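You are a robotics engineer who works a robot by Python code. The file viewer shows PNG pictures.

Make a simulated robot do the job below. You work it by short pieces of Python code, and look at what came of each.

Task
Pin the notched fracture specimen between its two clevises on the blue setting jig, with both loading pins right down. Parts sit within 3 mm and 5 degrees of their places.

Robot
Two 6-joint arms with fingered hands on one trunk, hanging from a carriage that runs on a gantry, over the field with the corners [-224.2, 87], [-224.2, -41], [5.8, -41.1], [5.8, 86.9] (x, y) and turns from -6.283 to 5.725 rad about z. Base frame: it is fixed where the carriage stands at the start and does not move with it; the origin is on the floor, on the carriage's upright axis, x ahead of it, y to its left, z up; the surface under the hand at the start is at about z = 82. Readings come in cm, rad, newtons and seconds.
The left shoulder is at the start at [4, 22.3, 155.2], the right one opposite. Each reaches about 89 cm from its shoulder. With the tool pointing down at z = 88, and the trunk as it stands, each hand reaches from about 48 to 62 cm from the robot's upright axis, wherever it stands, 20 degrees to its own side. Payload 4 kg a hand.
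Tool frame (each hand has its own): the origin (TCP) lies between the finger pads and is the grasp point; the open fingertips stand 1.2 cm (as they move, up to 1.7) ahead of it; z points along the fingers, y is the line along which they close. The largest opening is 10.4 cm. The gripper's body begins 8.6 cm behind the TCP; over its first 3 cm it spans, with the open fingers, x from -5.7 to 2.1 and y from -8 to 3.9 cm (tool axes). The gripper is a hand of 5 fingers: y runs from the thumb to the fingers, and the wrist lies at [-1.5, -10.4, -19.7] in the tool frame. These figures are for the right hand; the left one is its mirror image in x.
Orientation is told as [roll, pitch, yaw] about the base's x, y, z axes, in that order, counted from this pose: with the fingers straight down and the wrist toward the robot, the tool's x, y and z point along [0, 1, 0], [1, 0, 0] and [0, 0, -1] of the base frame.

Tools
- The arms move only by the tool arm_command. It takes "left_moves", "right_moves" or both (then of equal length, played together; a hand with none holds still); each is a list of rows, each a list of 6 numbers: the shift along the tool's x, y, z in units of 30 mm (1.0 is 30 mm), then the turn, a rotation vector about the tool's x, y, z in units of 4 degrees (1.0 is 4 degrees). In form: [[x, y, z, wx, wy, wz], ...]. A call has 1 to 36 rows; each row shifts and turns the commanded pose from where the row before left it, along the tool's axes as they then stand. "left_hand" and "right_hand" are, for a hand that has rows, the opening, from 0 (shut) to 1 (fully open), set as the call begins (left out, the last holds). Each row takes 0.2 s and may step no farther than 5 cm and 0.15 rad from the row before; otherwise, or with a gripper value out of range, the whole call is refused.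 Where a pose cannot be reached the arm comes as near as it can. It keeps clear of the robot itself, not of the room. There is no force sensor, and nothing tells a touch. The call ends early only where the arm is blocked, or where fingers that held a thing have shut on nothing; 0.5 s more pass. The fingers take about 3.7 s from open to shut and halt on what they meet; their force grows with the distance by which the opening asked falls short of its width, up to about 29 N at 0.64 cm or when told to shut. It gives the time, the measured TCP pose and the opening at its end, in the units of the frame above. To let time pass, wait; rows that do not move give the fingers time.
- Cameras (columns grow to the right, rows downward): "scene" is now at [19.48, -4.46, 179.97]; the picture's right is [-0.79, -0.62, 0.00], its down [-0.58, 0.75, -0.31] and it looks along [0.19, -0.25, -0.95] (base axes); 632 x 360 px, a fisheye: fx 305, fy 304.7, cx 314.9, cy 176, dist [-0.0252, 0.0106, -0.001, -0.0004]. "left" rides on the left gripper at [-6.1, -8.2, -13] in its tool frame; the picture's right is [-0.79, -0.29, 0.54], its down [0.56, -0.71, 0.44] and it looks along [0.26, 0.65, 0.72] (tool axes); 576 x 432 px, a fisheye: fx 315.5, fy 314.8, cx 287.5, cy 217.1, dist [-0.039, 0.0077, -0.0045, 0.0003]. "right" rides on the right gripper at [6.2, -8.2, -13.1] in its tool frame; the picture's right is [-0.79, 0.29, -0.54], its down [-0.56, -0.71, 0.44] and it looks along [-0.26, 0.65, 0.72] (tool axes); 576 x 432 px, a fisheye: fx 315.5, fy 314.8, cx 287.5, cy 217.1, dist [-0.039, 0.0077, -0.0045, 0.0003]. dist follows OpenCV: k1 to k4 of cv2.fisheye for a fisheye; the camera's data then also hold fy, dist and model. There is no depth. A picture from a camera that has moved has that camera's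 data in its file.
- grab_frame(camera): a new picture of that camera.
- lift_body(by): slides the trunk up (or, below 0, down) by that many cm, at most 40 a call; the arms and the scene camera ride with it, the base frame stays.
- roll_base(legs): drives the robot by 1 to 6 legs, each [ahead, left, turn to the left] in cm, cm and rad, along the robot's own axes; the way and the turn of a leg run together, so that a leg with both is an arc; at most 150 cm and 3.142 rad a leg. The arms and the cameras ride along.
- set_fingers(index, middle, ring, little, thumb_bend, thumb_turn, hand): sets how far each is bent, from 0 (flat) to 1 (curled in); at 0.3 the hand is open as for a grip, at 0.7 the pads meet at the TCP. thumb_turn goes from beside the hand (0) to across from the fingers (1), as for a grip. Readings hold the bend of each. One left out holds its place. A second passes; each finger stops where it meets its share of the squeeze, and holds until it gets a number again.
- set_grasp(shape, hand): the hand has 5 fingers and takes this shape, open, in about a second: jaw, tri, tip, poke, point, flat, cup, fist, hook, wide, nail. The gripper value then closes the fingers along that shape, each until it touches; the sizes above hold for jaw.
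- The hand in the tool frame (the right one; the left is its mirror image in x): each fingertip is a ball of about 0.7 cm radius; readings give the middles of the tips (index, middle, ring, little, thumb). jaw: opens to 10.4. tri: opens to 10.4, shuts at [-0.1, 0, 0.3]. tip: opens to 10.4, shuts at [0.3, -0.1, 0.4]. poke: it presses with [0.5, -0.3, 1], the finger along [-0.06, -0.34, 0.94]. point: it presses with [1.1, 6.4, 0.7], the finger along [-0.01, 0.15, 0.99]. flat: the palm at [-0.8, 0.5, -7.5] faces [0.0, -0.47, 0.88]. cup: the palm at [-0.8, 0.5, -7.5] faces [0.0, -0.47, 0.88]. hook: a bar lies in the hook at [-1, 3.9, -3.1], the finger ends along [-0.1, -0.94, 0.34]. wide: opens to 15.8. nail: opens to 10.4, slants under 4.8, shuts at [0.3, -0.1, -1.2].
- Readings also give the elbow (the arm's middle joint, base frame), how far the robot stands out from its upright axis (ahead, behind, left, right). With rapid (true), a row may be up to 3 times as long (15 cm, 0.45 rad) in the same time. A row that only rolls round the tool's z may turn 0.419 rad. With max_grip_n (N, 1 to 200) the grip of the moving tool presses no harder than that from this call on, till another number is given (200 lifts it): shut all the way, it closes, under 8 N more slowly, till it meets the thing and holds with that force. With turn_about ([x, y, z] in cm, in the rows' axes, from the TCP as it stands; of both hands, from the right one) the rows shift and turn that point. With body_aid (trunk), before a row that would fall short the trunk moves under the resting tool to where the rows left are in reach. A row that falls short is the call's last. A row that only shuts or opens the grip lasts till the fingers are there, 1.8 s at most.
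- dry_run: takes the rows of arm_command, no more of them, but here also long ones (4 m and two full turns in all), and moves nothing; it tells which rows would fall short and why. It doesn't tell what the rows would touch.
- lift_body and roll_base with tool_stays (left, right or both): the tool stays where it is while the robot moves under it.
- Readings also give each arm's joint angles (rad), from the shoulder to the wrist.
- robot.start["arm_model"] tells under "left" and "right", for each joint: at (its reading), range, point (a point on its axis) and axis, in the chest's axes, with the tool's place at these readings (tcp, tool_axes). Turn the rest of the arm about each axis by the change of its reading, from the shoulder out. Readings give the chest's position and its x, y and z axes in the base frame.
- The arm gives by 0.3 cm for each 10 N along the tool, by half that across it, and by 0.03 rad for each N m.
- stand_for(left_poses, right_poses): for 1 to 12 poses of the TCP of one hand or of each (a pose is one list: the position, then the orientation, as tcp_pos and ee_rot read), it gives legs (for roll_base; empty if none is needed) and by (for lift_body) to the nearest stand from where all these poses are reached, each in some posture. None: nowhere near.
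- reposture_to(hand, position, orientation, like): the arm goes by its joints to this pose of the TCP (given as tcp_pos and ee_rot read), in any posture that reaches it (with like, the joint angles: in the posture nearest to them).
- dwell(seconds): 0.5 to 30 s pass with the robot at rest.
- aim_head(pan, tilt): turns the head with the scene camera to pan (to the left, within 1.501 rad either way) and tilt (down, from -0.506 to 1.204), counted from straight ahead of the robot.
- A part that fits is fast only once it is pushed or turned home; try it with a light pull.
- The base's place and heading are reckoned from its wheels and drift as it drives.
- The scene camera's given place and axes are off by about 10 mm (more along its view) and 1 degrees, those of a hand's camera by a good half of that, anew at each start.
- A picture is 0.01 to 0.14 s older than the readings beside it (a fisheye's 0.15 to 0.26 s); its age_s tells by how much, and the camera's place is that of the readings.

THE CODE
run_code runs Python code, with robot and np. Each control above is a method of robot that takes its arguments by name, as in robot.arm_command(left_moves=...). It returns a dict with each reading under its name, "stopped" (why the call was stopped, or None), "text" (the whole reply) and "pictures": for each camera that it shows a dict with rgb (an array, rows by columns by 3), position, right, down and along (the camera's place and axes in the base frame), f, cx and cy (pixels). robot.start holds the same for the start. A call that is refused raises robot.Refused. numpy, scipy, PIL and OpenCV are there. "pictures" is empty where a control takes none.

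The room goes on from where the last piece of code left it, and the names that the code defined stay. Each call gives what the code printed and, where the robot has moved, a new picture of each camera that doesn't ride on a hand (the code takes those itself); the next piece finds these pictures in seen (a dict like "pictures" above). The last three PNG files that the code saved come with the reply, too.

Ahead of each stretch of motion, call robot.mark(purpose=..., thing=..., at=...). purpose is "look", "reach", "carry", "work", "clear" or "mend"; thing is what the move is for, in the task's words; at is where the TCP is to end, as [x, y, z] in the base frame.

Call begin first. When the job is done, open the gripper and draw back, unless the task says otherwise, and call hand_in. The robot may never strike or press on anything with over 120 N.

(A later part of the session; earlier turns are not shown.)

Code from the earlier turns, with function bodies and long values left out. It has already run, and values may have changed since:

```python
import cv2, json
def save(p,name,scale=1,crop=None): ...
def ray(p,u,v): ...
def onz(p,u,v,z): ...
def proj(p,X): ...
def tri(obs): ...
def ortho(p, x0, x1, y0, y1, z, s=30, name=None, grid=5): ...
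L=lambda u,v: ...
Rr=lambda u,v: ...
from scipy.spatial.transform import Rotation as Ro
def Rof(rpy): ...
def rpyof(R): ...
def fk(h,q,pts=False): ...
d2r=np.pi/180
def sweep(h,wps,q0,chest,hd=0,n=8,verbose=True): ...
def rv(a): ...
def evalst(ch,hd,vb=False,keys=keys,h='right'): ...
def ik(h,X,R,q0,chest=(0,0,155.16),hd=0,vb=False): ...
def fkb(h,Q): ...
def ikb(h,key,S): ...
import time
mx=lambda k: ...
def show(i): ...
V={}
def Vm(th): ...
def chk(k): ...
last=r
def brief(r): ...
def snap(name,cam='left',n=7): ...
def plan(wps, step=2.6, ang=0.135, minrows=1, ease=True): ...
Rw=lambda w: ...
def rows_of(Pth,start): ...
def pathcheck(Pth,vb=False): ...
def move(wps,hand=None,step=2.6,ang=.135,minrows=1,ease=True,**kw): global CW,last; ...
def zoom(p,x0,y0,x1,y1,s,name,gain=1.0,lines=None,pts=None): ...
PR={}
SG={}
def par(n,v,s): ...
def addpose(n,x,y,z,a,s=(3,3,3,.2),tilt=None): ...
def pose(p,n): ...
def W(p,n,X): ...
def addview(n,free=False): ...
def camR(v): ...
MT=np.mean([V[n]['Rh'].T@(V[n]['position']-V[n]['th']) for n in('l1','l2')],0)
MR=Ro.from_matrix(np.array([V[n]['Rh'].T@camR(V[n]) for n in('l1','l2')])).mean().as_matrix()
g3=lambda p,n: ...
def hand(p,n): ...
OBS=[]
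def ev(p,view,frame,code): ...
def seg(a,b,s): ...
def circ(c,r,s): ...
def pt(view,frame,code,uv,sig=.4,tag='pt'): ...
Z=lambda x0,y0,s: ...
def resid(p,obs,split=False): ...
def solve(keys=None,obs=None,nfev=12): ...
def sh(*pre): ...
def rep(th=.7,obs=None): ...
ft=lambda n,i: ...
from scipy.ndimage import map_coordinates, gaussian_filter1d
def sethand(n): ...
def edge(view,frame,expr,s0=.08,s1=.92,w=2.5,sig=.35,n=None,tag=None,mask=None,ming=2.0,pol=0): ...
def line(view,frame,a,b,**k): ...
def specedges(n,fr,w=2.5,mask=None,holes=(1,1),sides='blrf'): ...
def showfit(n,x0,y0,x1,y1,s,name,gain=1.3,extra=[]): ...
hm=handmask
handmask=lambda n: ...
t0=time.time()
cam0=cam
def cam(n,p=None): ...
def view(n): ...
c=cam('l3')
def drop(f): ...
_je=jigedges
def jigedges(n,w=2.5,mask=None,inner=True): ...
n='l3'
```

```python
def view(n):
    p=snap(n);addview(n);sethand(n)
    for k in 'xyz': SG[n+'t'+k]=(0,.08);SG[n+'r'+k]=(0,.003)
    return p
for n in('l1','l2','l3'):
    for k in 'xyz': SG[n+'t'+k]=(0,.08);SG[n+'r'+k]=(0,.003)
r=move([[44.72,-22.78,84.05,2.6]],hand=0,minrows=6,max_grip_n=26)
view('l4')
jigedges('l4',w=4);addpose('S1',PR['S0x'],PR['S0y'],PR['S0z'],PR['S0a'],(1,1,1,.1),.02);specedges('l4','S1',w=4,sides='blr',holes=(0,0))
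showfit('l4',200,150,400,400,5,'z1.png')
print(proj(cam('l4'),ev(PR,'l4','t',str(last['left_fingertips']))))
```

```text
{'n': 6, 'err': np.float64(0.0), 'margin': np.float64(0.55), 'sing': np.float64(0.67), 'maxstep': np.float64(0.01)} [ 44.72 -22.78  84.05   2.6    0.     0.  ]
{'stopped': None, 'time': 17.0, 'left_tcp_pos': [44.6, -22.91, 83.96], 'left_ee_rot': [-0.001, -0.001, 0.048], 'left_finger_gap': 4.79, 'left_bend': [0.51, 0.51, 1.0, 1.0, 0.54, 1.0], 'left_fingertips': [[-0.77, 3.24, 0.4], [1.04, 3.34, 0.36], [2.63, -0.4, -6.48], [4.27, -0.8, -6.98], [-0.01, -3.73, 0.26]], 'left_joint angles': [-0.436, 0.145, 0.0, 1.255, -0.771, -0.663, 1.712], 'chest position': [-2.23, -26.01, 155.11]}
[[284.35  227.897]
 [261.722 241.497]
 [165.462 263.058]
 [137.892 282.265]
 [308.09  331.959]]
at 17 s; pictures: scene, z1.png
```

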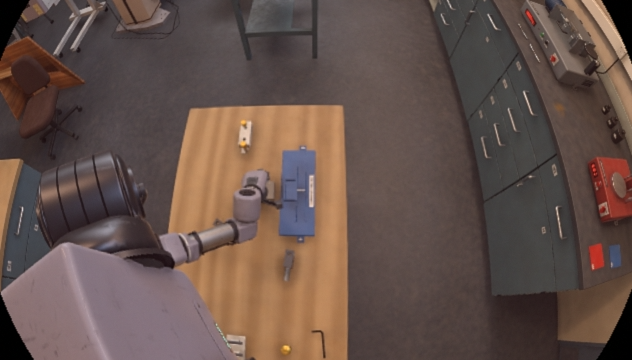

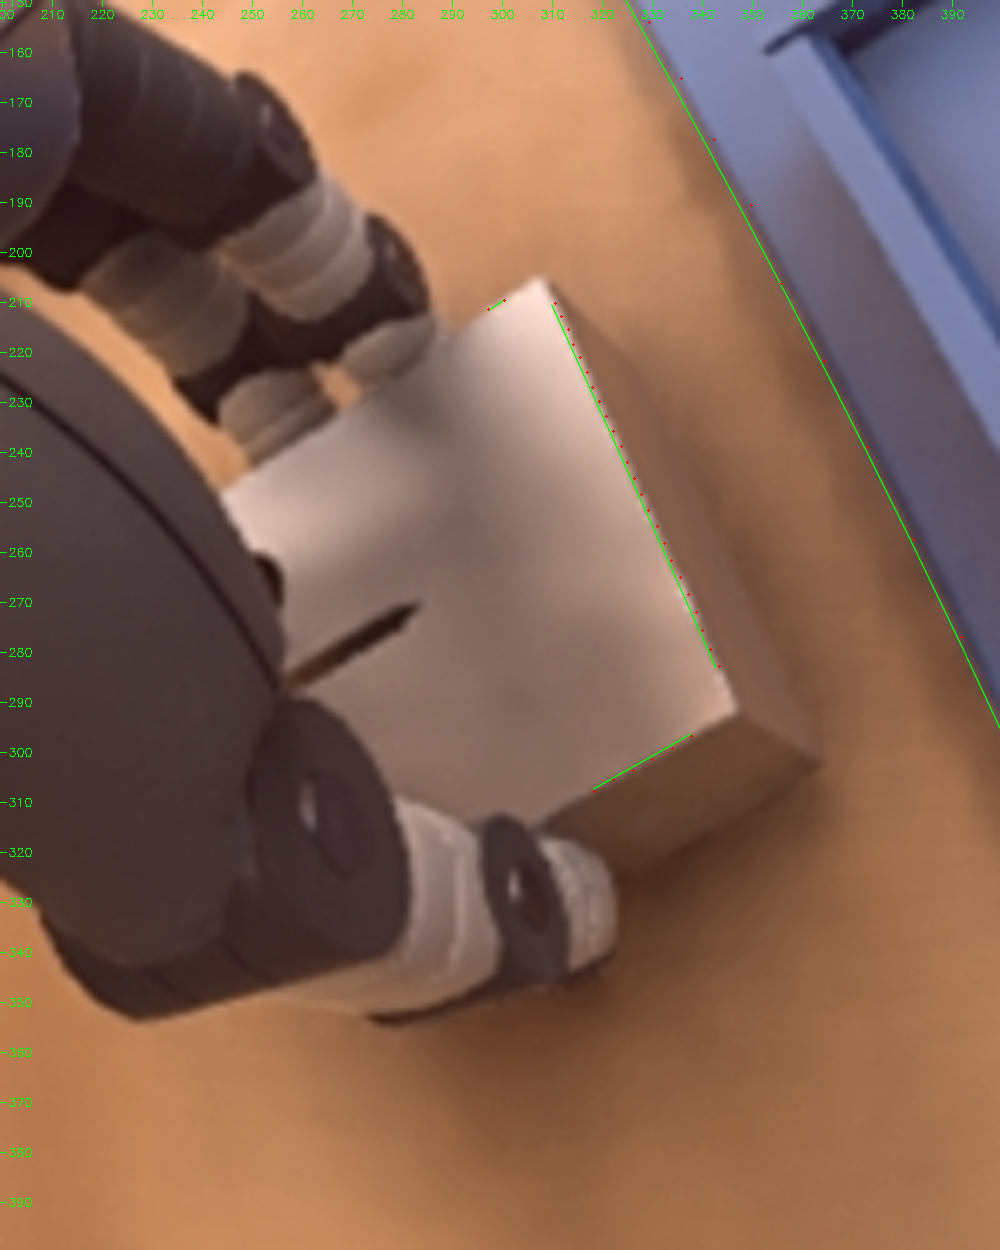

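```python
robot.mark(purpose='carry',thing='notched fracture specimen',at=[44.9,-33.1,86.4])
r=move([[44.72,-22.78,87.5,2.6]],step=1.2)
view('l5')
jigedges('l5',w=4);addpose('S2',PR['S0x'],PR['S0y'],PR['S0z']+last['left_tcp_pos'][2]-83.96,PR['S0a'],(1,1,1,.1),.05);specedges('l5','S2',w=4,sides='blr',holes=(0,0))
showfit('l5',200,150,400,400,5,'z1.png')
```

```text
time: 18.5
left_tcp_pos: [44.83, -22.91, 87.54]
left_ee_rot: [-0.001, -0.004, 0.047]
left_finger_gap: 2.13
left_shape: tri
left_bend: [0.63, 0.64, 1.0, 1.0, 0.63, 1.0]
left_fingertips: [[-0.63, 1.73, 0.29], [1.03, 1.63, 0.25], [2.64, -0.62, -6.32], [4.19, -0.79, -6.85], [0.03, -1.13, 0.07]]
left_joint angles: [-0.503, 0.155, 0.0, 1.447, -0.672, -0.763, 1.595]
left_elbow: [15.52, -2.63, 123.87]
right_tcp_pos: [-15.87, -76.17, 114.83]
right_ee_rot: [0.0, 0.0, -0.998]
right_finger_gap: 10.34
right_shape: jaw
right_bend: [0.3, 0.3, 0.3, 0.3, 0.3, 0.98]
right_fingertips: [[1.11, 5.77, 0.32], [-1.04, 5.98, 0.44], [-3.08, 5.88, 0.02], [-5.49, 5.56, -1.83], [0.02, -5.98, 0.23]]
right_joint angles: [-0.723, 1.108, 0.0, 2.314, 0.243, -0.85, 0.937]
right_elbow: [-48.98, -51.73, 141.46]
left joints allow a turn about the tool's z of: [0.698, -1.92]
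trunk travel left (down, up): [-72.5, 7.5]
robot x, y, heading: [-2.41, -26.08, -0.995]
stands out: [42.3, 16.8, 47.0, 61.3]
chest position: [-2.21, -26.02, 155.13]
chest axes: [[0.542, -0.8404, 0.0001], [0.8404, 0.542, -0.0001], [0.0, 0.0001, 1.0]]
head pan, tilt: [0.998, 1.201]
stopped in row 5 (left hand): the held thing left the tool; the commanded pose is now the measured one
{'n': 5, 'err': np.float64(0.0), 'margin': np.float64(0.55), 'sing': np.float64(0.68), 'maxstep': np.float64(0.06)} [ 44.72 -22.78  87.5    2.6    0.     0.  ]
{'stopped': 'stopped in row 5 (left hand): the held thing left the tool; the commanded pose is now the measured one', 'time': 18.5, 'left_tcp_pos': [44.83, -22.91, 87.54], 'left_ee_rot': [-0.001, -0.004, 0.047], 'left_finger_gap': 2.13, 'left_bend': [0.63, 0.64, 1.0, 1.0, 0.63, 1.0], 'left_fingertips': [[-0.63, 1.73, 0.29], [1.03, 1.63, 0.25], [2.64, -0.62, -6.32], [4.19, -0.79, -6.85], [0.03, -1.13, 0.07]], 'left_joint angles': [-0.503, 0.155, 0.0, 1.447, -0.672, -0.763, 1.595], 'chest position': [-2.21, -26.02, 155.13]}
at 19 s; pictures: scene, z1.png
```

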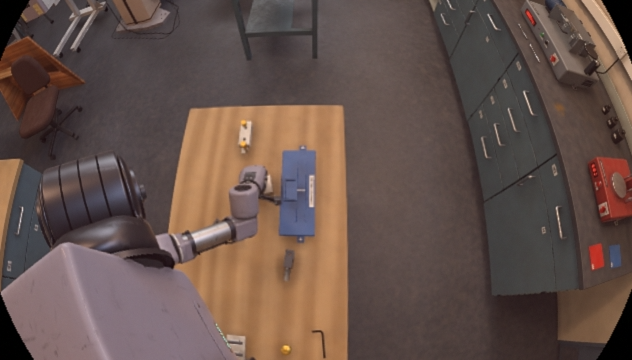

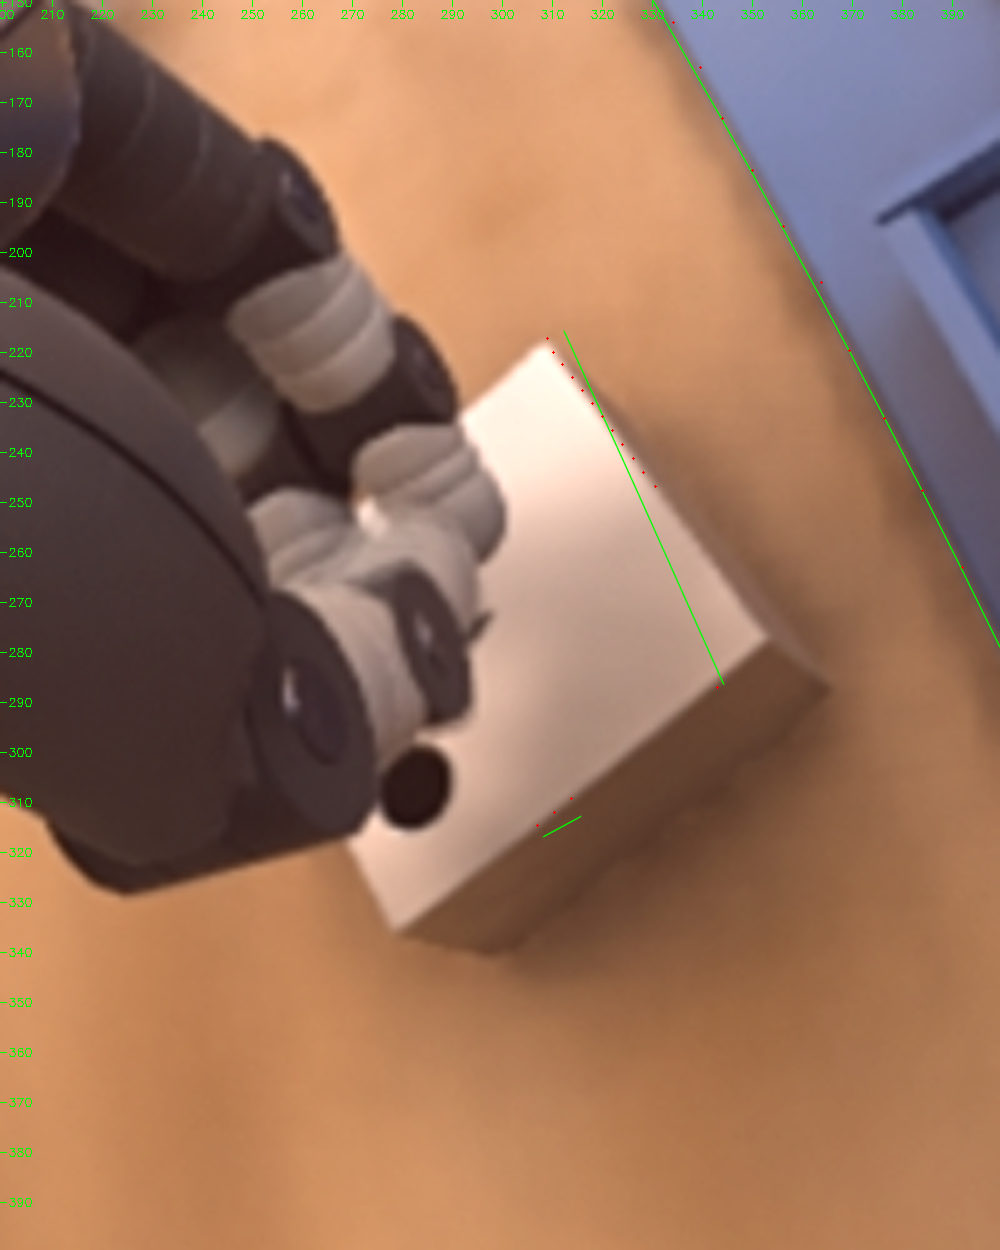

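```python
CW=[*last['left_tcp_pos'],last['left_ee_rot'][2]/d2r,last['left_ee_rot'][0]/d2r,last['left_ee_rot'][1]/d2r]
drop(lambda o:o[1]=='S2')
for k in('S2u','S2v'): PR.pop(k);SG.pop(k)
addpose('S2',47,-22.5,PR['S0z'],PR['S0a']+.15,(3,3,3,.3))
z=Z(200,150,5)
for c,a in[('-Sw,Sl,0',(545,337)),('Sw,Sl,0',(770,635)),('Sw,-Sl,0',(393,933)),('Shx,-Shy,0',(416,787)),('Sw,Sl,-St',(832,688)),('Sw,-Sl,-St',(497,957))]: pt('l5','S2',c,z(*a),.6)
solve([k for k in PR if k.startswith('S2')]);specedges('l5','S2',sides='br',holes=(0,1));jigedges('l5',w=2)
print(solve());sh('m','j','S','l4','l5','k');rep(.8)
def toolray(n,u,v):
    c=cam(n);Rh,th=hand(PR,n);return Rh.T@(c['position']-th),Rh.T@ray(c,u,v)
def onx(n,u,v,x): o,d=toolray(n,u,v);return o+d*(x-o[0])/d[0]
for n,uv,x in[('l1',(273.5,183.5),-1.95),('l2',(274.5,188.5),-1.9),('l4',(279,203),-1.75),('l5',(285.5,224),-1.6),('l2',(310.5,345),-.95),('l4',(304.5,329),-.95),('l5',(286,279),-.95),('l4',(255,177),-2),('l4',(267,315),-1.3),('l2',(268,314),-1.3)]: print(n,onx(n,*uv,x),V[n]['rd']['left_fingertips'][0 if uv[1]<250 else 4])
for n,f in(('l3','S0'),('l4','S1')):
    Rh,th=hand(PR,n);print((W(PR,f,[[3,3.1,0],[-3,3.1,0],[3,-3.1,0],[-3,-3.1,0]])-th)@Rh)
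snap('t');save(V['t'],'l.png',2);zoom(V['l4'],215,155,315,255,10,'z1.png',1.6)
```

```text
300.3618301810599
{'mtx': '-0.367~0.122', 'mrx': '-0.003~0.003', 'mty': '-0.969~0.206', 'mry': '-0.003~0.002', 'mtz': '-0.896~0.188', 'mrz': '-0.006~0.008', 'jx': '44.931~0.234', 'jy': '-35.025~0.242', 'jz': '83.018~0.214', 'ja': '0.002~0.008', 'Sw': '3.014~0.018', 'Sl': '3.129~0.020', 'St': '2.421~0.067', 'Shx': '1.382~0.011', 'Shy': '1.888~0.015', 'Sr': '0.593~0.006', 'S0x': '44.610~0.191', 'S0y': '-22.752~0.098', 'S0z': '84.370~0.211', 'S0a': '3.184~0.008', 'kf': '-0.005~0.002', 'kx': '1.546~0.961', 'ky': '-0.637~0.920', 'l4tx': '0.045~0.039', 'l4rx': '0.000~0.002', 'l4ty': '0.067~0.038', 'l4ry': '-0.001~0.002', 'l4tz': '-0.109~0.048', 'l4rz': '0.001~0.001', 'S1x': '44.597~0.216', 'S1y': '-22.726~0.108', 'S1z': '84.322~0.272', 'S1a': '3.184~0.010', 'S1u': '0.004~0.018', 'S1v': '-0.001~0.019', 'l5tx': '-0.043~0.039', 'l5rx': '0.002~0.002', 'l5ty': '0.022~0.039', 'l5ry': '-0.001~0.002', 'l5tz': '0.006~0.043', 'l5rz': '0.000~0.001', 'S2x': '46.355~0.195', 'S2y': '-21.940~0.102', 'S2z': '84.367~0.224', 'S2a': '3.363~0.008'}
l1 pt:pl,py1,0 [-1.1 -0.3]
r0 pt:-so,bo,wh [-0.3 -1.5]
r0 pt:-so,wf,wh [1.1 0.8]
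l1 pt:pw,bp,sh [1.7 0.2]
l1 pt:Sw,-Sl,0 [-1.   0.7]
l2 pt:Sw,Sl,-St [1.  0.8]
l3 j:seg([-pl,py1,0],[pl,py1,0],@)0.02 (21, np.float64(-0.35), np.float64(0.77))
l4 j:seg([-lx,ly0,0.02],[lx,ly0,0.02],@)0.15 (24, np.float64(1.48), np.float64(2.38))
l5 j:seg([-pl,py0,0],[-pl,py1,0],@)0.55 [-1.6 -1. ]
l1 [-1.95   4.901 -1.677] [-1.11, 5.84, 0.32]
l2 [-1.9    4.455 -1.698] [-1.02, 4.8, 0.41]
l4 [-1.75   3.445 -1.478] [-0.77, 3.24, 0.4]
l5 [-1.6    1.949 -1.324] [-0.63, 1.73, 0.29]
l2 [-0.95  -5.175 -2.048] [-0.01, -5.06, 0.27]
l4 [-0.95  -4.376 -2.076] [-0.01, -3.73, 0.26]
l5 [-0.95  -1.691 -2.182] [0.03, -1.13, 0.07]
l4 [-2.     3.476 -4.069] [-0.77, 3.24, 0.4]
l4 [-1.3   -4.569 -5.351] [-0.01, -3.73, 0.26]
l2 [-1.3   -4.509 -5.267] [-0.01, -5.06, 0.27]
[[-2.941 -3.085 -0.563]
 [-2.986  2.915 -0.537]
 [ 3.259 -3.038 -0.564]
 [ 3.213  2.962 -0.538]]
[[-2.966 -3.107 -0.551]
 [-3.016  2.893 -0.543]
 [ 3.234 -3.055 -0.577]
 [ 3.184  2.945 -0.569]]
at 19 s; pictures: l.png, z1.png
```

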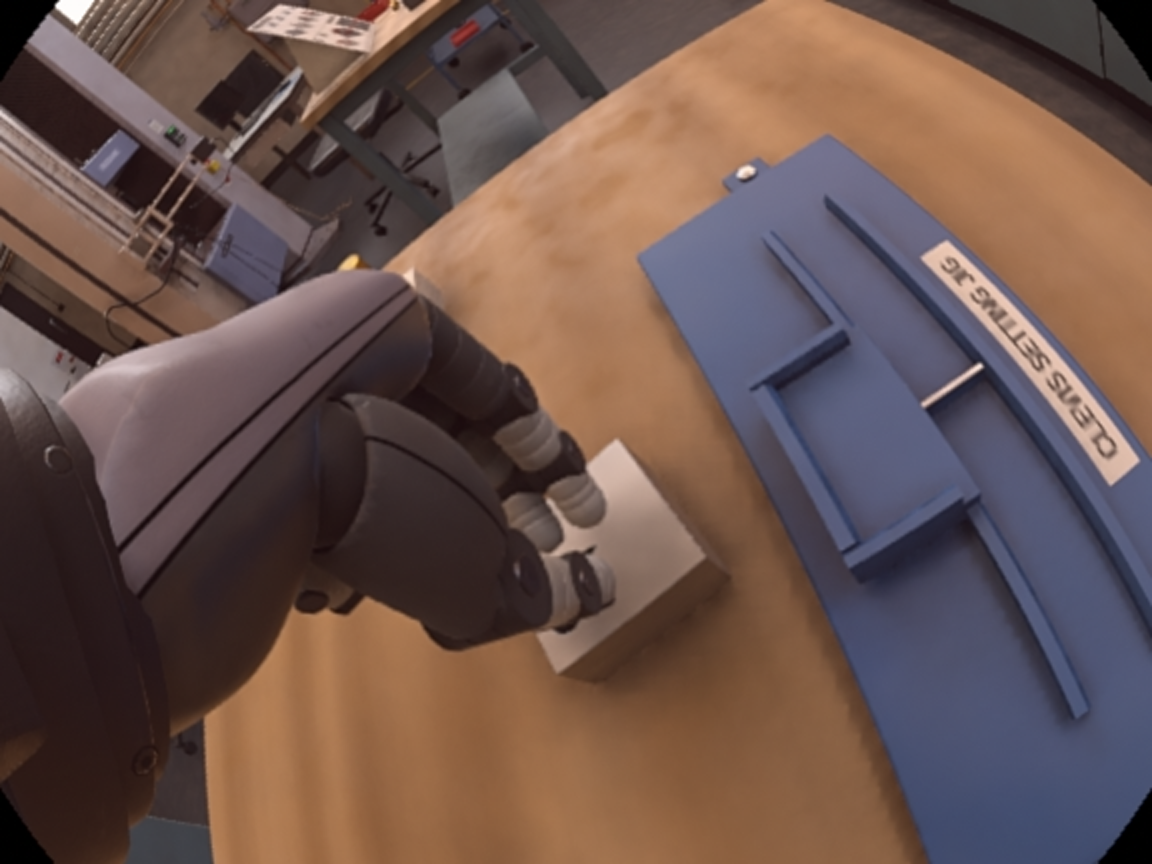

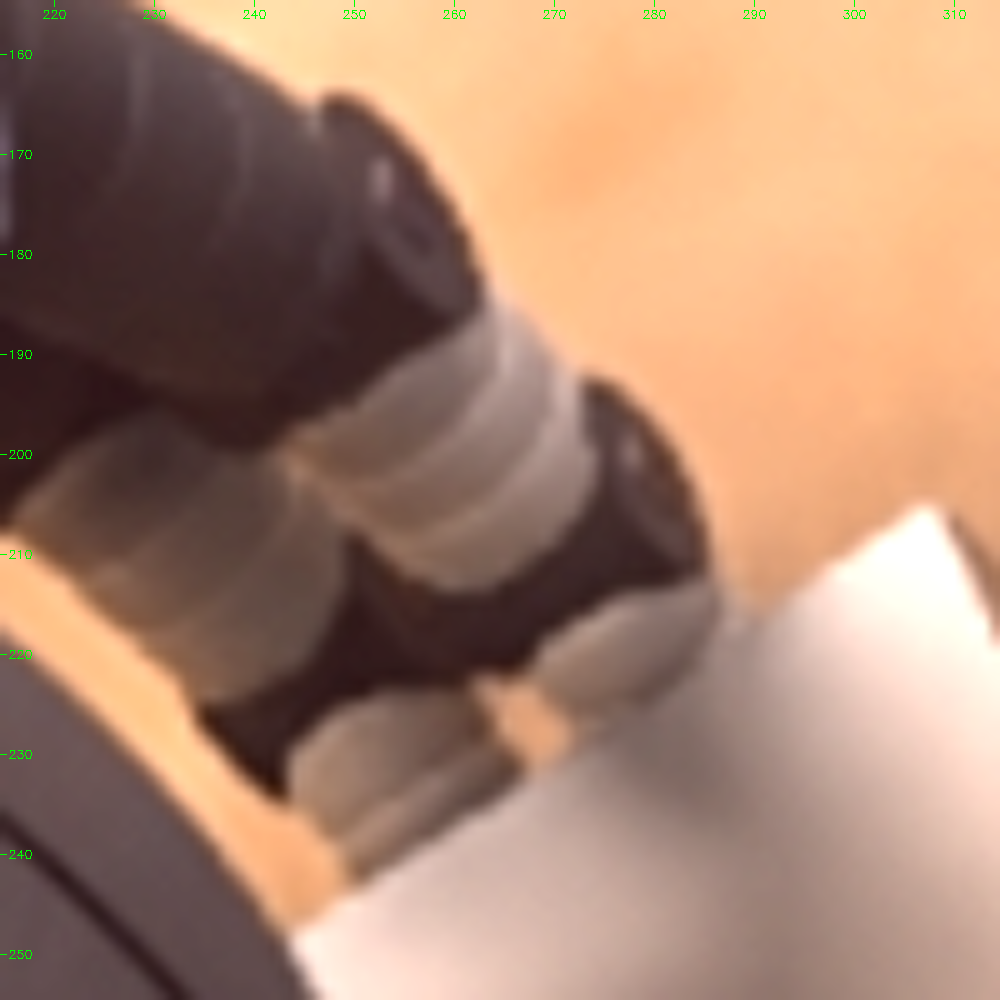

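```python
drop(lambda o:o[0]=='l4' and 'lx,ly0,0.02],[lx,ly0' in o[6]);jigedges('l4',w=1.5)
drop(lambda o:o[0]=='l5' and o[6].startswith('j:seg([-pl,py0,0],[-pl,py1'))
ya=PR['S2a']/d2r-90
Rg=Rw([0,0,0,ya,0,5]);c=W(PR,'S2',[0,0,0])-Rg[:,0]*.4+Rg[:,1]*.1;print(ya,c)
wp=[[c[0],c[1],87.2,ya-8,0,5],[c[0],c[1],86,ya,0,5],[c[0],c[1],83.5,ya,0,5]]
wc=[[c[0],c[1],87,ya,0,5],[46,-24,91,70,0,5],[45,-31,93,-40,0,5],[44.5,-33.1,90,-90,0,5],[44.5,-33.1,85.8,-90,0,5]]
print(pathcheck(plan(wp+wc),True))
zoom(V['l3'],340,110,510,290,6,'z1.png',1.7)
```

```text
102.6926606200173 [ 46.724 -21.755  84.358]
[ 44.9 -22.9  87.5   5.2] [-0.49  0.15  0.    1.45 -0.66 -0.8   1.61] 0.0
[ 45.1 -22.7  87.5  10.2] [-0.47  0.14  0.    1.45 -0.64 -0.86  1.65] 0.0
[ 45.4 -22.6  87.5  17.8] [-0.44  0.14  0.    1.44 -0.61 -0.96  1.72] 0.0
[ 45.6 -22.4  87.5  25.3] [-0.41  0.13  0.    1.43 -0.57 -1.05  1.79] 0.0
[ 45.8 -22.3  87.5  32.9] [-0.37  0.13  0.    1.42 -0.53 -1.14  1.87] 0.0
[ 46.  -22.2  87.5  40.4] [-0.34  0.14  0.    1.41 -0.49 -1.22  1.95] 0.0
[ 46.2 -22.1  87.5  48. ] [-0.31  0.14  0.    1.39 -0.44 -1.29  2.03] 0.0
[ 46.4 -22.   87.5  55.5] [-0.28  0.15  0.    1.38 -0.39 -1.36  2.12] 0.0
[ 46.5 -21.9  87.4  63.1] [-0.25  0.16  0.    1.36 -0.33 -1.43  2.21] 0.0
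[ 46.6 -21.8  87.4  70.7] [-0.22  0.17  0.    1.34 -0.27 -1.49  2.31] 0.0
[ 46.7 -21.8  87.3  78.3] [-0.19  0.18  0.    1.32 -0.21 -1.54  2.41] 0.0
[ 46.7 -21.8  87.3  85.8] [-0.16  0.19  0.    1.3  -0.14 -1.59  2.51] 0.0
[ 46.7 -21.8  87.2  93.4] [-0.13  0.21  0.    1.28 -0.07 -1.63  2.62] 0.0
[ 46.7 -21.8  86.6 101. ] [-0.1   0.22  0.    1.23  0.   -1.65  2.72] 0.0
[ 46.7 -21.8  84.2 102.7] [-0.05  0.21  0.    1.09  0.   -1.56  2.74] 0.0
[ 46.7 -21.8  85.4 102.7] [-0.07  0.22  0.    1.16  0.01 -1.61  2.75] 0.0
[ 46.7 -21.9  87.9 101.3] [-0.12  0.23  0.    1.3   0.01 -1.7   2.73] 0.0
[ 46.5 -22.4  89.3  93.7] [-0.15  0.21  0.    1.37 -0.06 -1.71  2.62] 0.0
[ 46.3 -22.9  90.   86.1] [-0.18  0.19  0.    1.42 -0.14 -1.69  2.51] 0.0
[ 46.2 -23.4  90.6  78.6] [-0.2   0.17  0.    1.46 -0.22 -1.66  2.39] 0.0
[ 46.  -23.9  91.   71. ] [-0.22  0.15  0.    1.48 -0.28 -1.62  2.28] 0.0
[ 45.9 -24.4  91.2  63.4] [-0.25  0.13  0.    1.51 -0.34 -1.57  2.17] 0.0
[ 45.8 -25.   91.5  55.8] [-0.27  0.12  0.    1.53 -0.39 -1.51  2.07] 0.0
[ 45.7 -25.5  91.7  48.3] [-0.29  0.11  0.    1.55 -0.43 -1.44  1.96] 0.0
[ 45.7 -26.   91.9  40.7] [-0.32  0.1   0.    1.58 -0.46 -1.38  1.85] 0.0
[ 45.6 -26.5  92.1  33.1] [-0.34  0.1   0.    1.6  -0.48 -1.31  1.75] 0.0
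[ 45.5 -27.   92.3  25.5] [-0.36  0.1   0.    1.62 -0.49 -1.24  1.64] 0.0
[ 45.5 -27.5  92.4  18. ] [-0.38  0.1   0.    1.64 -0.49 -1.17  1.53] 0.0
[ 45.4 -28.   92.6  10.4] [-0.4   0.11  0.    1.65 -0.48 -1.1   1.42] 0.0
[ 45.3 -28.5  92.7   2.8] [-0.42  0.12  0.    1.67 -0.45 -1.03  1.31] 0.0
[ 45.3 -29.   92.8  -4.8] [-0.44  0.14  0.    1.68 -0.41 -0.96  1.18] 0.0
[ 45.2 -29.5  92.9 -12.3] [-0.45  0.15  0.    1.7  -0.36 -0.91  1.05] 0.0
[ 45.2 -29.9  92.9 -19.9] [-0.46  0.17  0.    1.71 -0.29 -0.85  0.91] 0.0
[ 45.1 -30.3  93.  -27.5] [-0.46  0.19  0.    1.72 -0.21 -0.81  0.76] 0.0
[ 45.  -30.8  93.  -35.1] [-0.47  0.22  0.    1.74 -0.11 -0.77  0.6 ] 0.0
[ 45.  -31.1  93.  -42.6] [-0.47  0.24  0.    1.75 -0.   -0.75  0.42] 0.0
[ 44.9 -31.5  92.9 -50.2] [-0.46  0.27  0.    1.75  0.12 -0.74  0.25] 0.0
[ 44.8 -31.8  92.7 -57.8] [-0.45  0.3   0.    1.76  0.24 -0.74  0.07] 0.0
[ 44.7 -32.1  92.5 -65.4] [-0.44  0.33  0.    1.75  0.37 -0.75 -0.12] 0.0
[ 44.7 -32.4  92.2 -72.9] [-0.42  0.35  0.    1.74  0.5  -0.77 -0.3 ] 0.0
[ 44.6 -32.7  91.7 -80.5] [-0.39  0.38  0.    1.71  0.62 -0.8  -0.48] 0.0
[ 44.5 -33.   90.8 -88.1] [-0.35  0.39  0.    1.67  0.73 -0.84 -0.67] 0.0
[ 44.5 -33.1  88.3 -90. ] [-0.31  0.36  0.    1.56  0.77 -0.82 -0.79] 0.0
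[ 44.5 -33.1  86.6 -90. ] [-0.28  0.34  0.    1.49  0.79 -0.79 -0.85] 0.0
[ 44.5 -33.1  85.8 -90. ] [-0.26  0.33  0.    1.45  0.8  -0.77 -0.88] 0.0
{'n': 45, 'err': np.float64(0.0), 'margin': np.float64(0.26), 'sing': np.float64(0.74), 'maxstep': np.float64(0.19)}
at 19 s; pictures: z1.png
```

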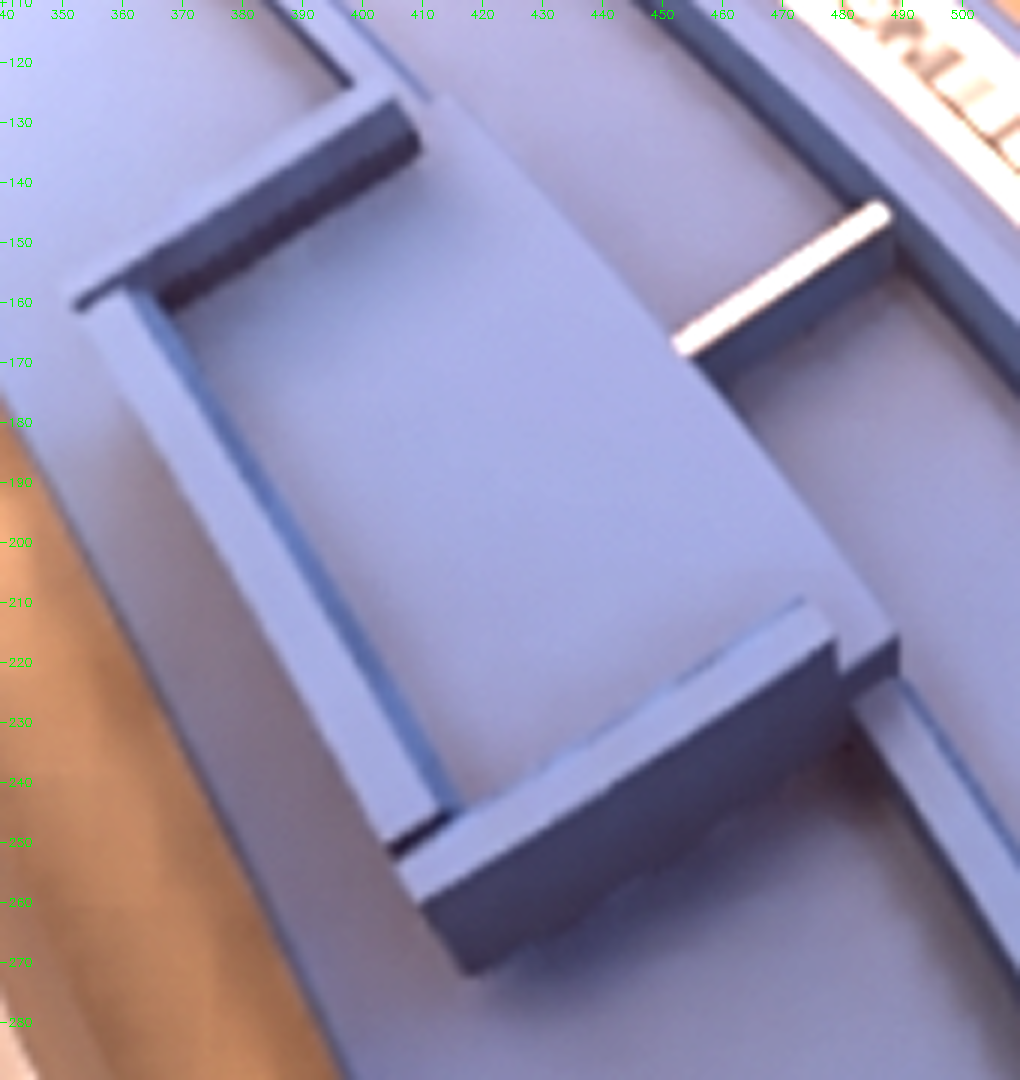

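```python
robot.mark(purpose='mend',thing='notched fracture specimen',at=[float(c[0]),float(c[1]),83.5])
last=robot.set_grasp(shape='jaw',hand='left');brief(last)
r=move(wp,hand=.78,step=1.5)
view('l6');save(V['l6'],'l.png',2.5)
jigedges('l6',w=5);specedges('l6','S2',w=5,sides='blrf',holes=(1,0))
showfit('l6',200,150,400,400,5,'z1.png')
```

```text
{'stopped': None, 'time': 20.0, 'left_tcp_pos': [44.84, -22.9, 87.53], 'left_ee_rot': [-0.001, -0.002, 0.047], 'left_finger_gap': 9.82, 'left_bend': [0.34, 0.32, 0.36, 0.41, 0.33, 0.98], 'left_fingertips': [[-1.0, 4.96, 0.57], [0.96, 5.61, 0.57], [3.0, 5.09, 0.23], [5.31, 4.51, -1.36], [-0.01, -5.57, 0.29]], 'left_joint angles': [-0.501, 0.155, 0.0, 1.447, -0.67, -0.763, 1.593], 'chest position': [-2.21, -26.01, 155.12]}
{'n': 17, 'err': np.float64(0.01), 'margin': np.float64(0.26), 'sing': np.float64(0.8), 'maxstep': np.float64(0.11)} [ 46.72 -21.76  83.5  102.69   0.     5.  ]
{'stopped': None, 'time': 23.8, 'left_tcp_pos': [46.65, -21.7, 83.56], 'left_ee_rot': [0.001, 0.083, 1.79], 'left_finger_gap': 8.21, 'left_bend': [0.39, 0.39, 0.39, 0.4, 0.38, 0.99], 'left_fingertips': [[-0.99, 4.81, 0.52], [1.01, 4.86, 0.36], [3.01, 4.82, -0.03], [5.31, 4.51, -1.36], [-0.08, -4.89, 0.29]], 'left_joint angles': [-0.033, 0.204, 0.0, 1.045, -0.005, -1.536, 2.742], 'chest position': [-2.21, -26.01, 155.13]}
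at 24 s; pictures: scene, l.png, z1.png
```

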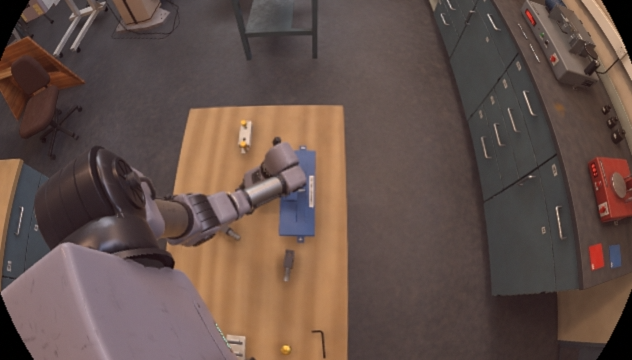

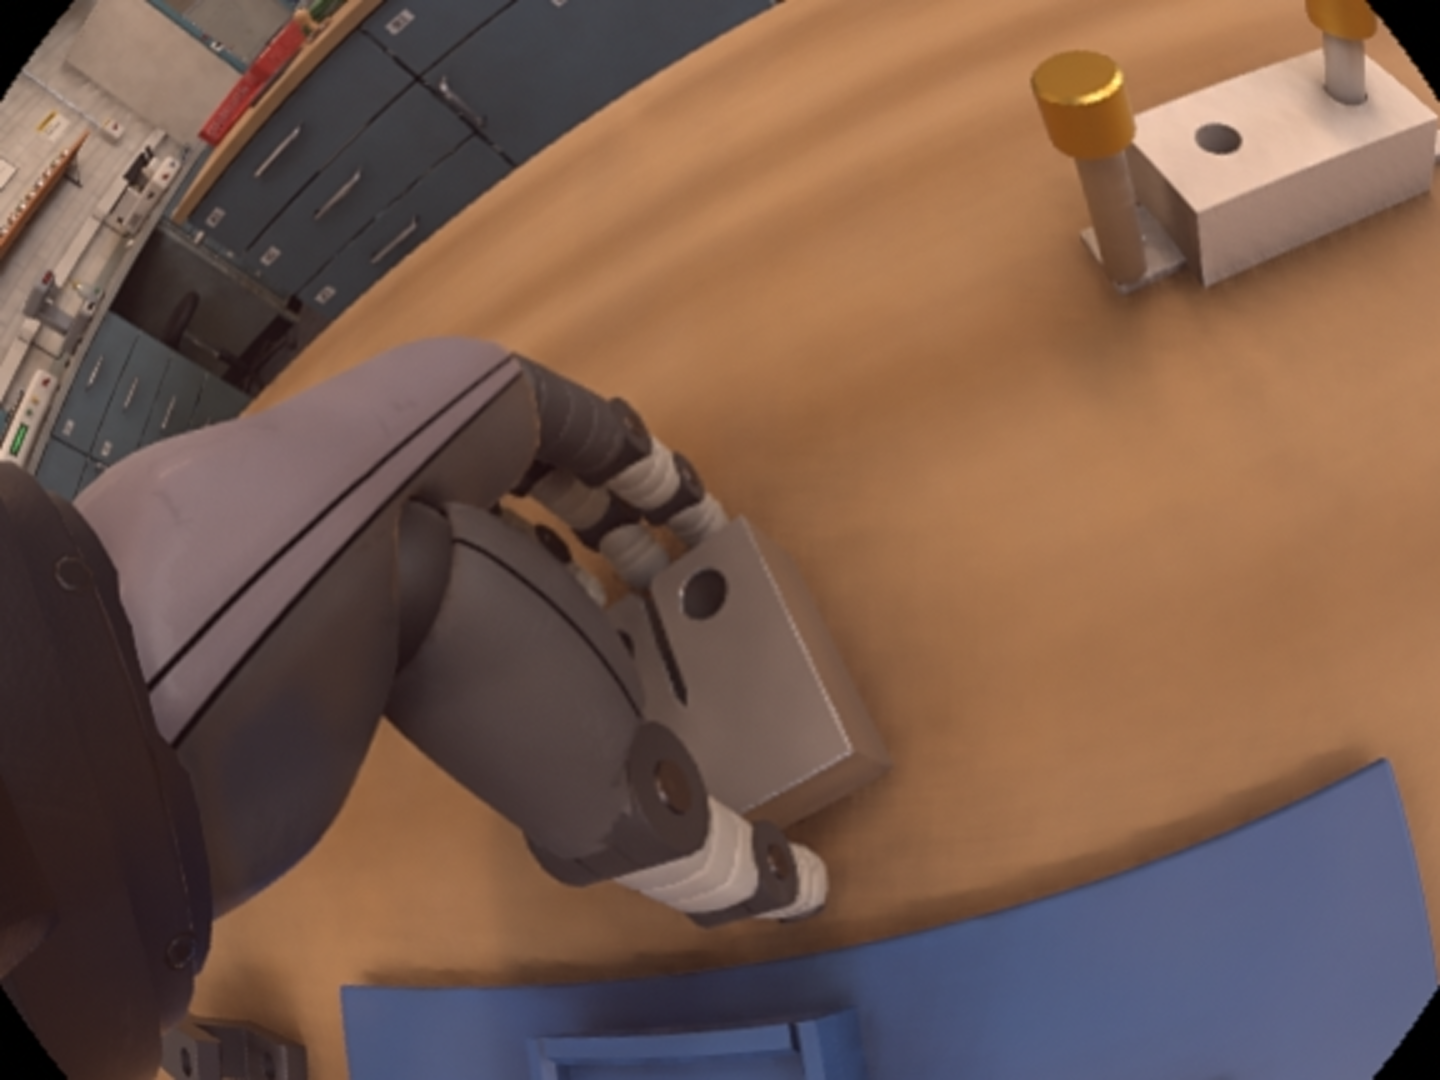

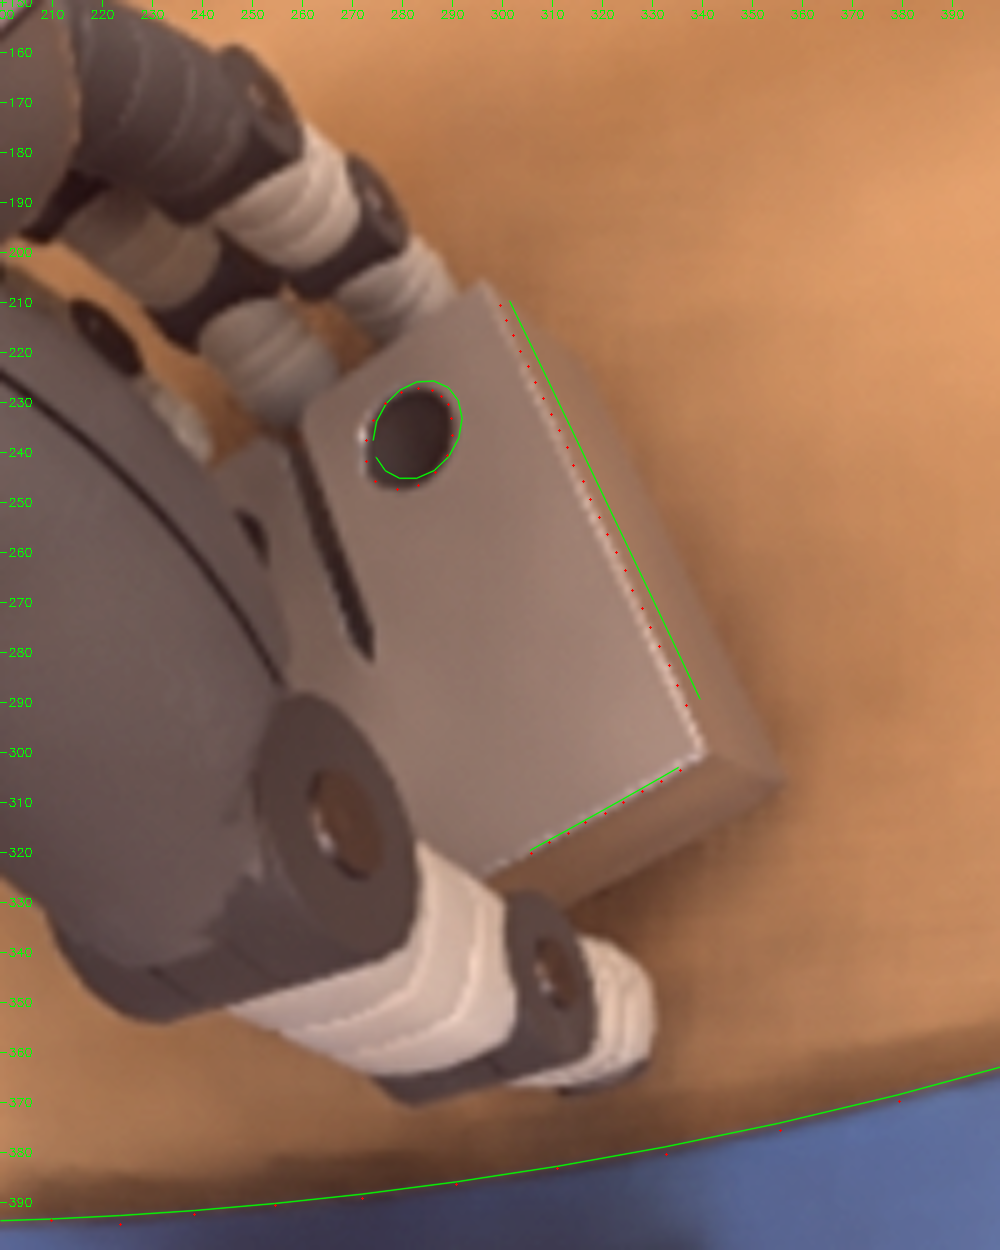

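```python
drop(lambda o:o[0]=='l6' and o[1]=='S2' and 'seg' in o[6])
z=Z(200,150,5);pt('l6','S2','-Sw,Sl,0',z(705,752),.5);pt('l6','S2','-Sw,-Sl,0',z(487,279),.6);pt('l6','S2','-Sw,Sl,-St',z(787,782),.7)
z=Z(0,0,2.5);pt('l6','j','-pl,py1,0',z(340,985),.7);pt('l6','j','pl,py1,0',z(1388,757),.7)
print(solve());sh('m','j','S2','St','l6','k');rep(.8)
Rh,th=hand(PR,'l6');print((W(PR,'S2',[[3,3.1,0],[-3,3.1,0],[3,-3.1,0],[-3,-3.1,0]])-th)@Rh)
def hold(n,hand=None,**kw):
    global last
    a=dict(left_moves=[[0.]*6]*n,**kw)
    if hand is not None:a['left_hand']=hand
    last=robot.arm_command(**a);brief(last)
hold(9,0,max_grip_n=200)
view('l7');showfit('l7',200,150,400,400,5,'z1.png',extra=[('S2','[[Sw,Sl,0],[-Sw,Sl,0],[-Sw,-Sl,0],[Sw,-Sl,0]]')])
```

```text
261.622251445784
{'mtx': '-0.434~0.104', 'mrx': '-0.003~0.003', 'mty': '-1.020~0.100', 'mry': '-0.002~0.002', 'mtz': '-0.944~0.081', 'mrz': '-0.010~0.007', 'jx': '44.879~0.121', 'jy': '-35.057~0.233', 'jz': '83.128~0.085', 'ja': '0.004~0.007', 'St': '2.374~0.059', 'kf': '-0.004~0.002', 'kx': '1.427~0.817', 'ky': '0.013~0.742', 'S2x': '46.296~0.054', 'S2y': '-21.994~0.046', 'S2z': '84.414~0.087', 'S2a': '3.365~0.008', 'l6tx': '0.018~0.077', 'l6rx': '0.001~0.003', 'l6ty': '0.049~0.053', 'l6ry': '0.001~0.003', 'l6tz': '-0.007~0.049', 'l6rz': '0.002~0.001'}
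l1 pt:pl,py1,0 [-1.1 -0.3]
r0 pt:-so,bo,wh [-0.3 -1.5]
r0 pt:-so,wf,wh [1.1 0.9]
l1 pt:pw,bp,sh [1.7 0.2]
l1 pt:Sw,-Sl,0 [-1.   0.7]
l3 j:seg([-pl,py1,0],[pl,py1,0],@)0.02 (21, np.float64(-0.33), np.float64(0.77))
l5 pt:Sw,-Sl,-St [-1.3 -0.2]
[[ 3.41  -3.39  -0.587]
 [-2.59  -3.385 -0.606]
 [ 3.417  2.789 -1.097]
 [-2.583  2.794 -1.117]]
{'stopped': None, 'time': 27.1, 'left_tcp_pos': [46.63, -21.7, 83.51], 'left_ee_rot': [-0.001, 0.085, 1.79], 'left_finger_gap': 4.99, 'left_bend': [0.49, 0.49, 0.49, 0.55, 0.54, 1.0], 'left_fingertips': [[-0.88, 3.41, 0.33], [0.99, 3.39, 0.44], [2.85, 3.38, 0.04], [4.92, 2.79, -1.27], [-0.05, -3.66, 0.33]], 'left_joint angles': [-0.033, 0.202, 0.0, 1.042, -0.009, -1.532, 2.74], 'chest position': [-2.2, -26.01, 155.12]}
at 27 s; pictures: scene, z1.png
```

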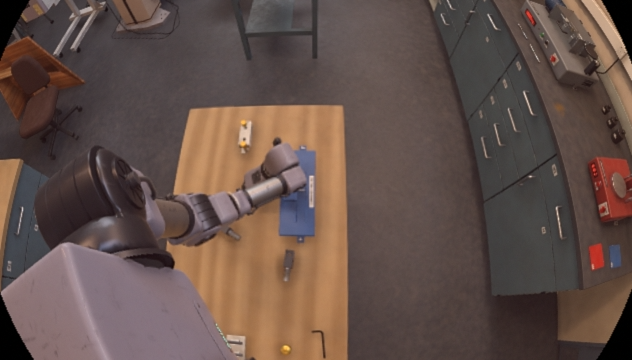

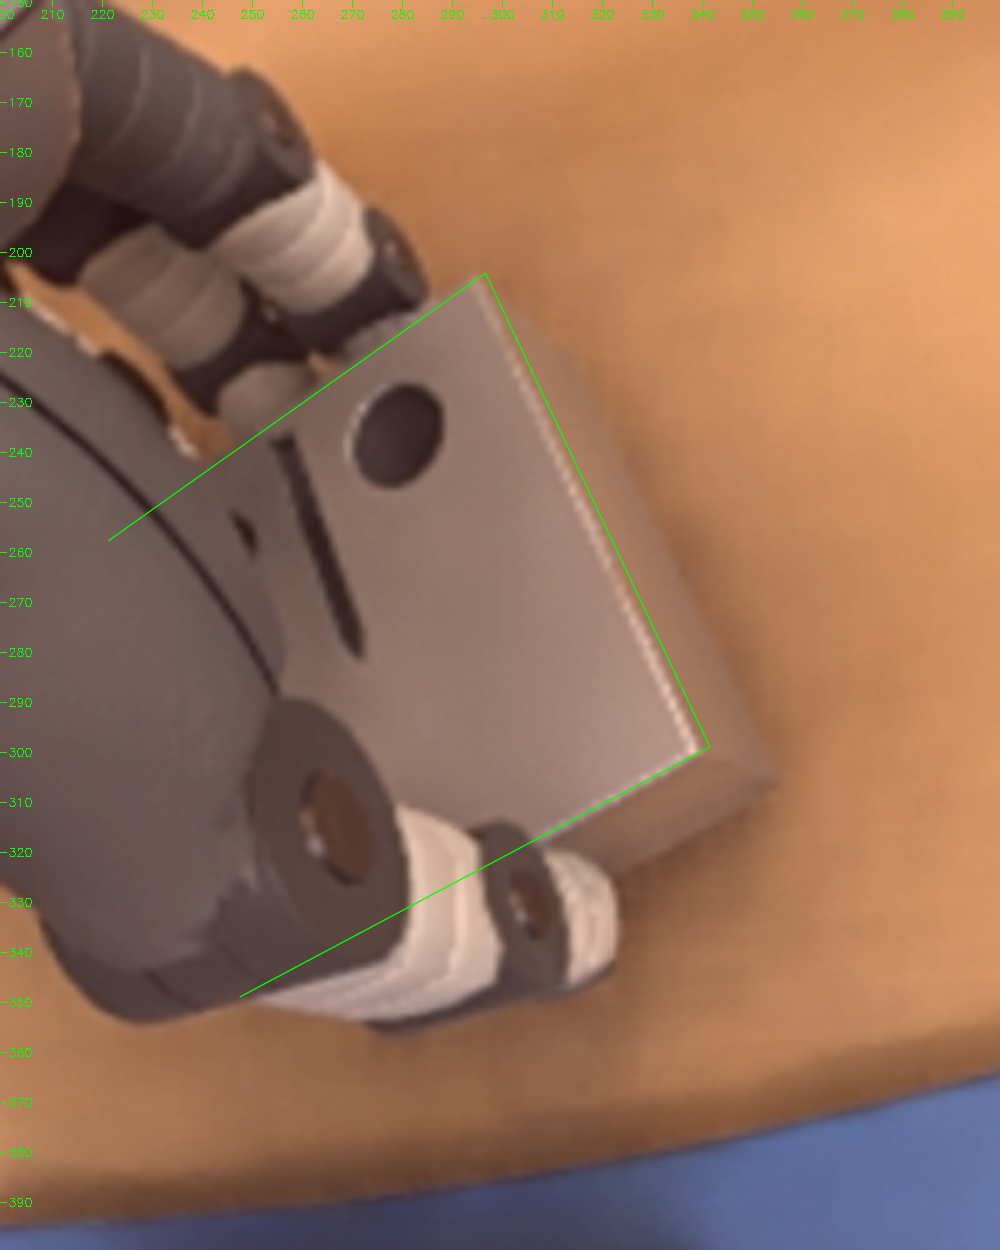

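```python
robot.mark(purpose='carry',thing='notched fracture specimen',at=[44.4,-33.4,85.9])
r=move([[CW[0],CW[1],84.7,ya,0,5]],step=.4)
view('l8');a=V['l7']['rgb'];b=V['l8']['rgb']
save(np.concatenate([a[170:380,210:380],b[170:380,210:380]],1),'z1.png',4)
```

```text
{'n': 6, 'err': np.float64(0.0), 'margin': np.float64(0.26), 'sing': np.float64(1.54), 'maxstep': np.float64(0.02)} [ 46.72 -21.76  84.7  102.69   0.     5.  ]
{'stopped': None, 'time': 28.6, 'left_tcp_pos': [46.54, -21.74, 84.57], 'left_ee_rot': [-0.001, 0.085, 1.79], 'left_finger_gap': 4.96, 'left_bend': [0.49, 0.49, 0.49, 0.55, 0.54, 1.0], 'left_fingertips': [[-0.88, 3.41, 0.33], [0.99, 3.39, 0.44], [2.85, 3.38, 0.04], [4.92, 2.79, -1.27], [-0.05, -3.66, 0.33]], 'left_joint angles': [-0.059, 0.211, 0.0, 1.115, 0.002, -1.58, 2.744], 'chest position': [-2.23, -26.01, 155.12]}
at 29 s; pictures: scene, z1.png
```

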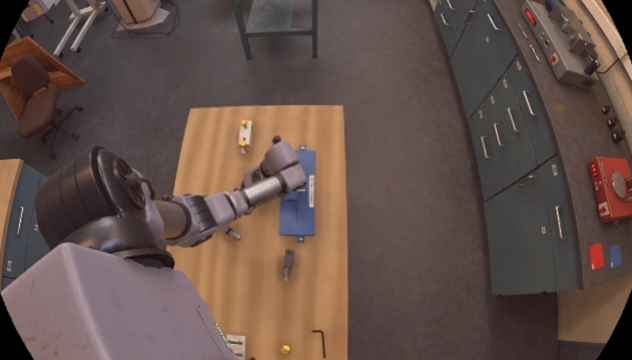

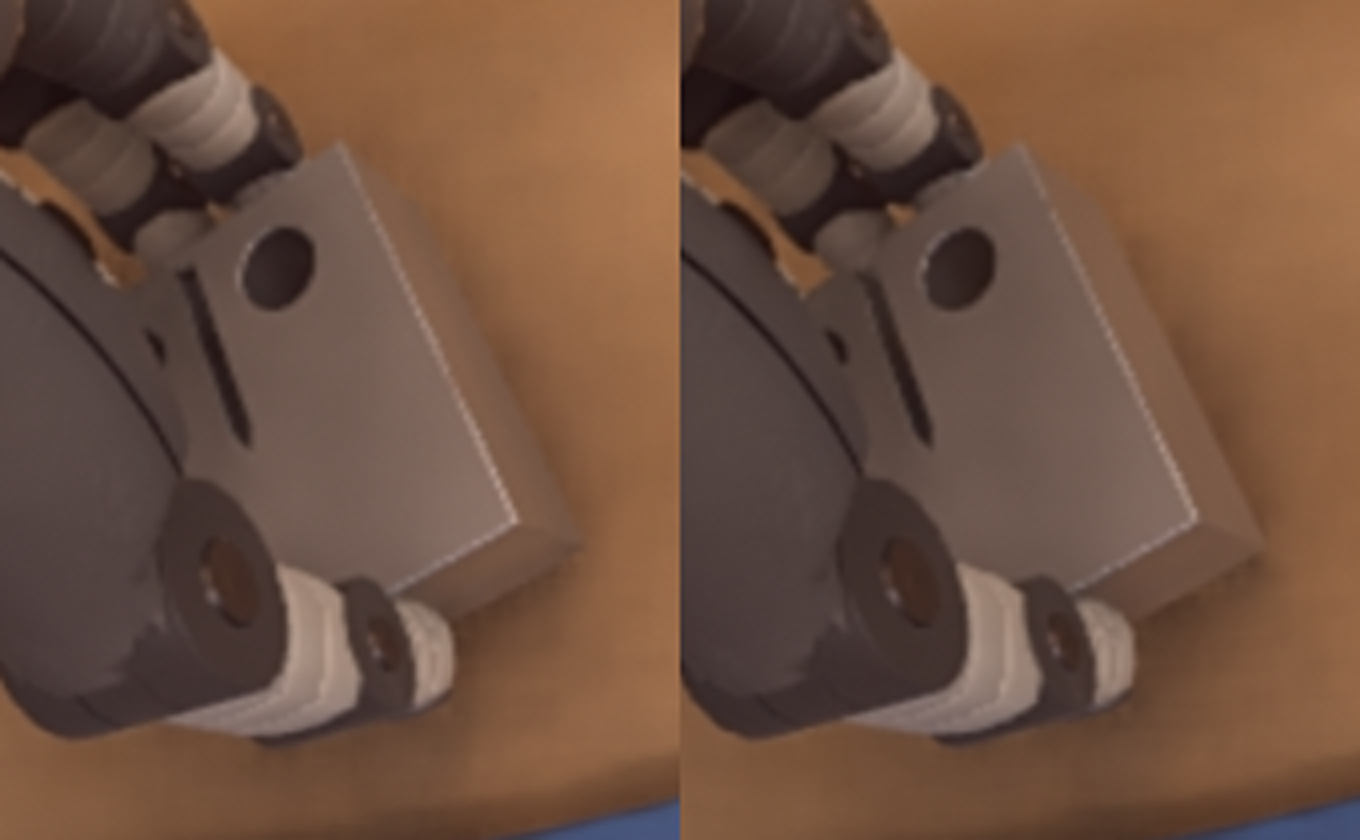

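```python
wc=[[46.6,-22.3,87.3,ya-12,0,5],[45.8,-27,90,20,0,5],[44.9,-31.8,89.8,-50,0,5],[44.4,-33.5,87.5,-90,0,5]]
print(pathcheck(plan(wc,1.3,.12)))
r=move(wc,step=1.3,ang=.12)
view('l9');save(V['l9'],'l.png',2.5)
jigedges('l9',w=4,inner=False)
showfit('l9',200,120,460,400,4,'z1.png')
```

```text
{'n': 31, 'err': np.float64(0.0), 'margin': np.float64(0.28), 'sing': np.float64(0.66), 'maxstep': np.float64(0.18)}
{'n': 31, 'err': np.float64(0.0), 'margin': np.float64(0.28), 'sing': np.float64(0.66), 'maxstep': np.float64(0.18)} [ 44.4 -33.5  87.5 -90.    0.    5. ]
{'stopped': None, 'time': 35.2, 'left_tcp_pos': [44.24, -33.45, 87.49], 'left_ee_rot': [0.0, 0.082, -1.573], 'left_finger_gap': 4.92, 'left_bend': [0.49, 0.49, 0.49, 0.55, 0.54, 1.0], 'left_fingertips': [[-0.88, 3.41, 0.33], [0.99, 3.39, 0.44], [2.85, 3.38, 0.04], [4.92, 2.79, -1.27], [-0.05, -3.66, 0.33]], 'left_joint angles': [-0.291, 0.346, 0.0, 1.524, 0.782, -0.801, -0.827], 'chest position': [-2.23, -26.01, 155.12]}
at 35 s; pictures: scene, l.png, z1.png
```

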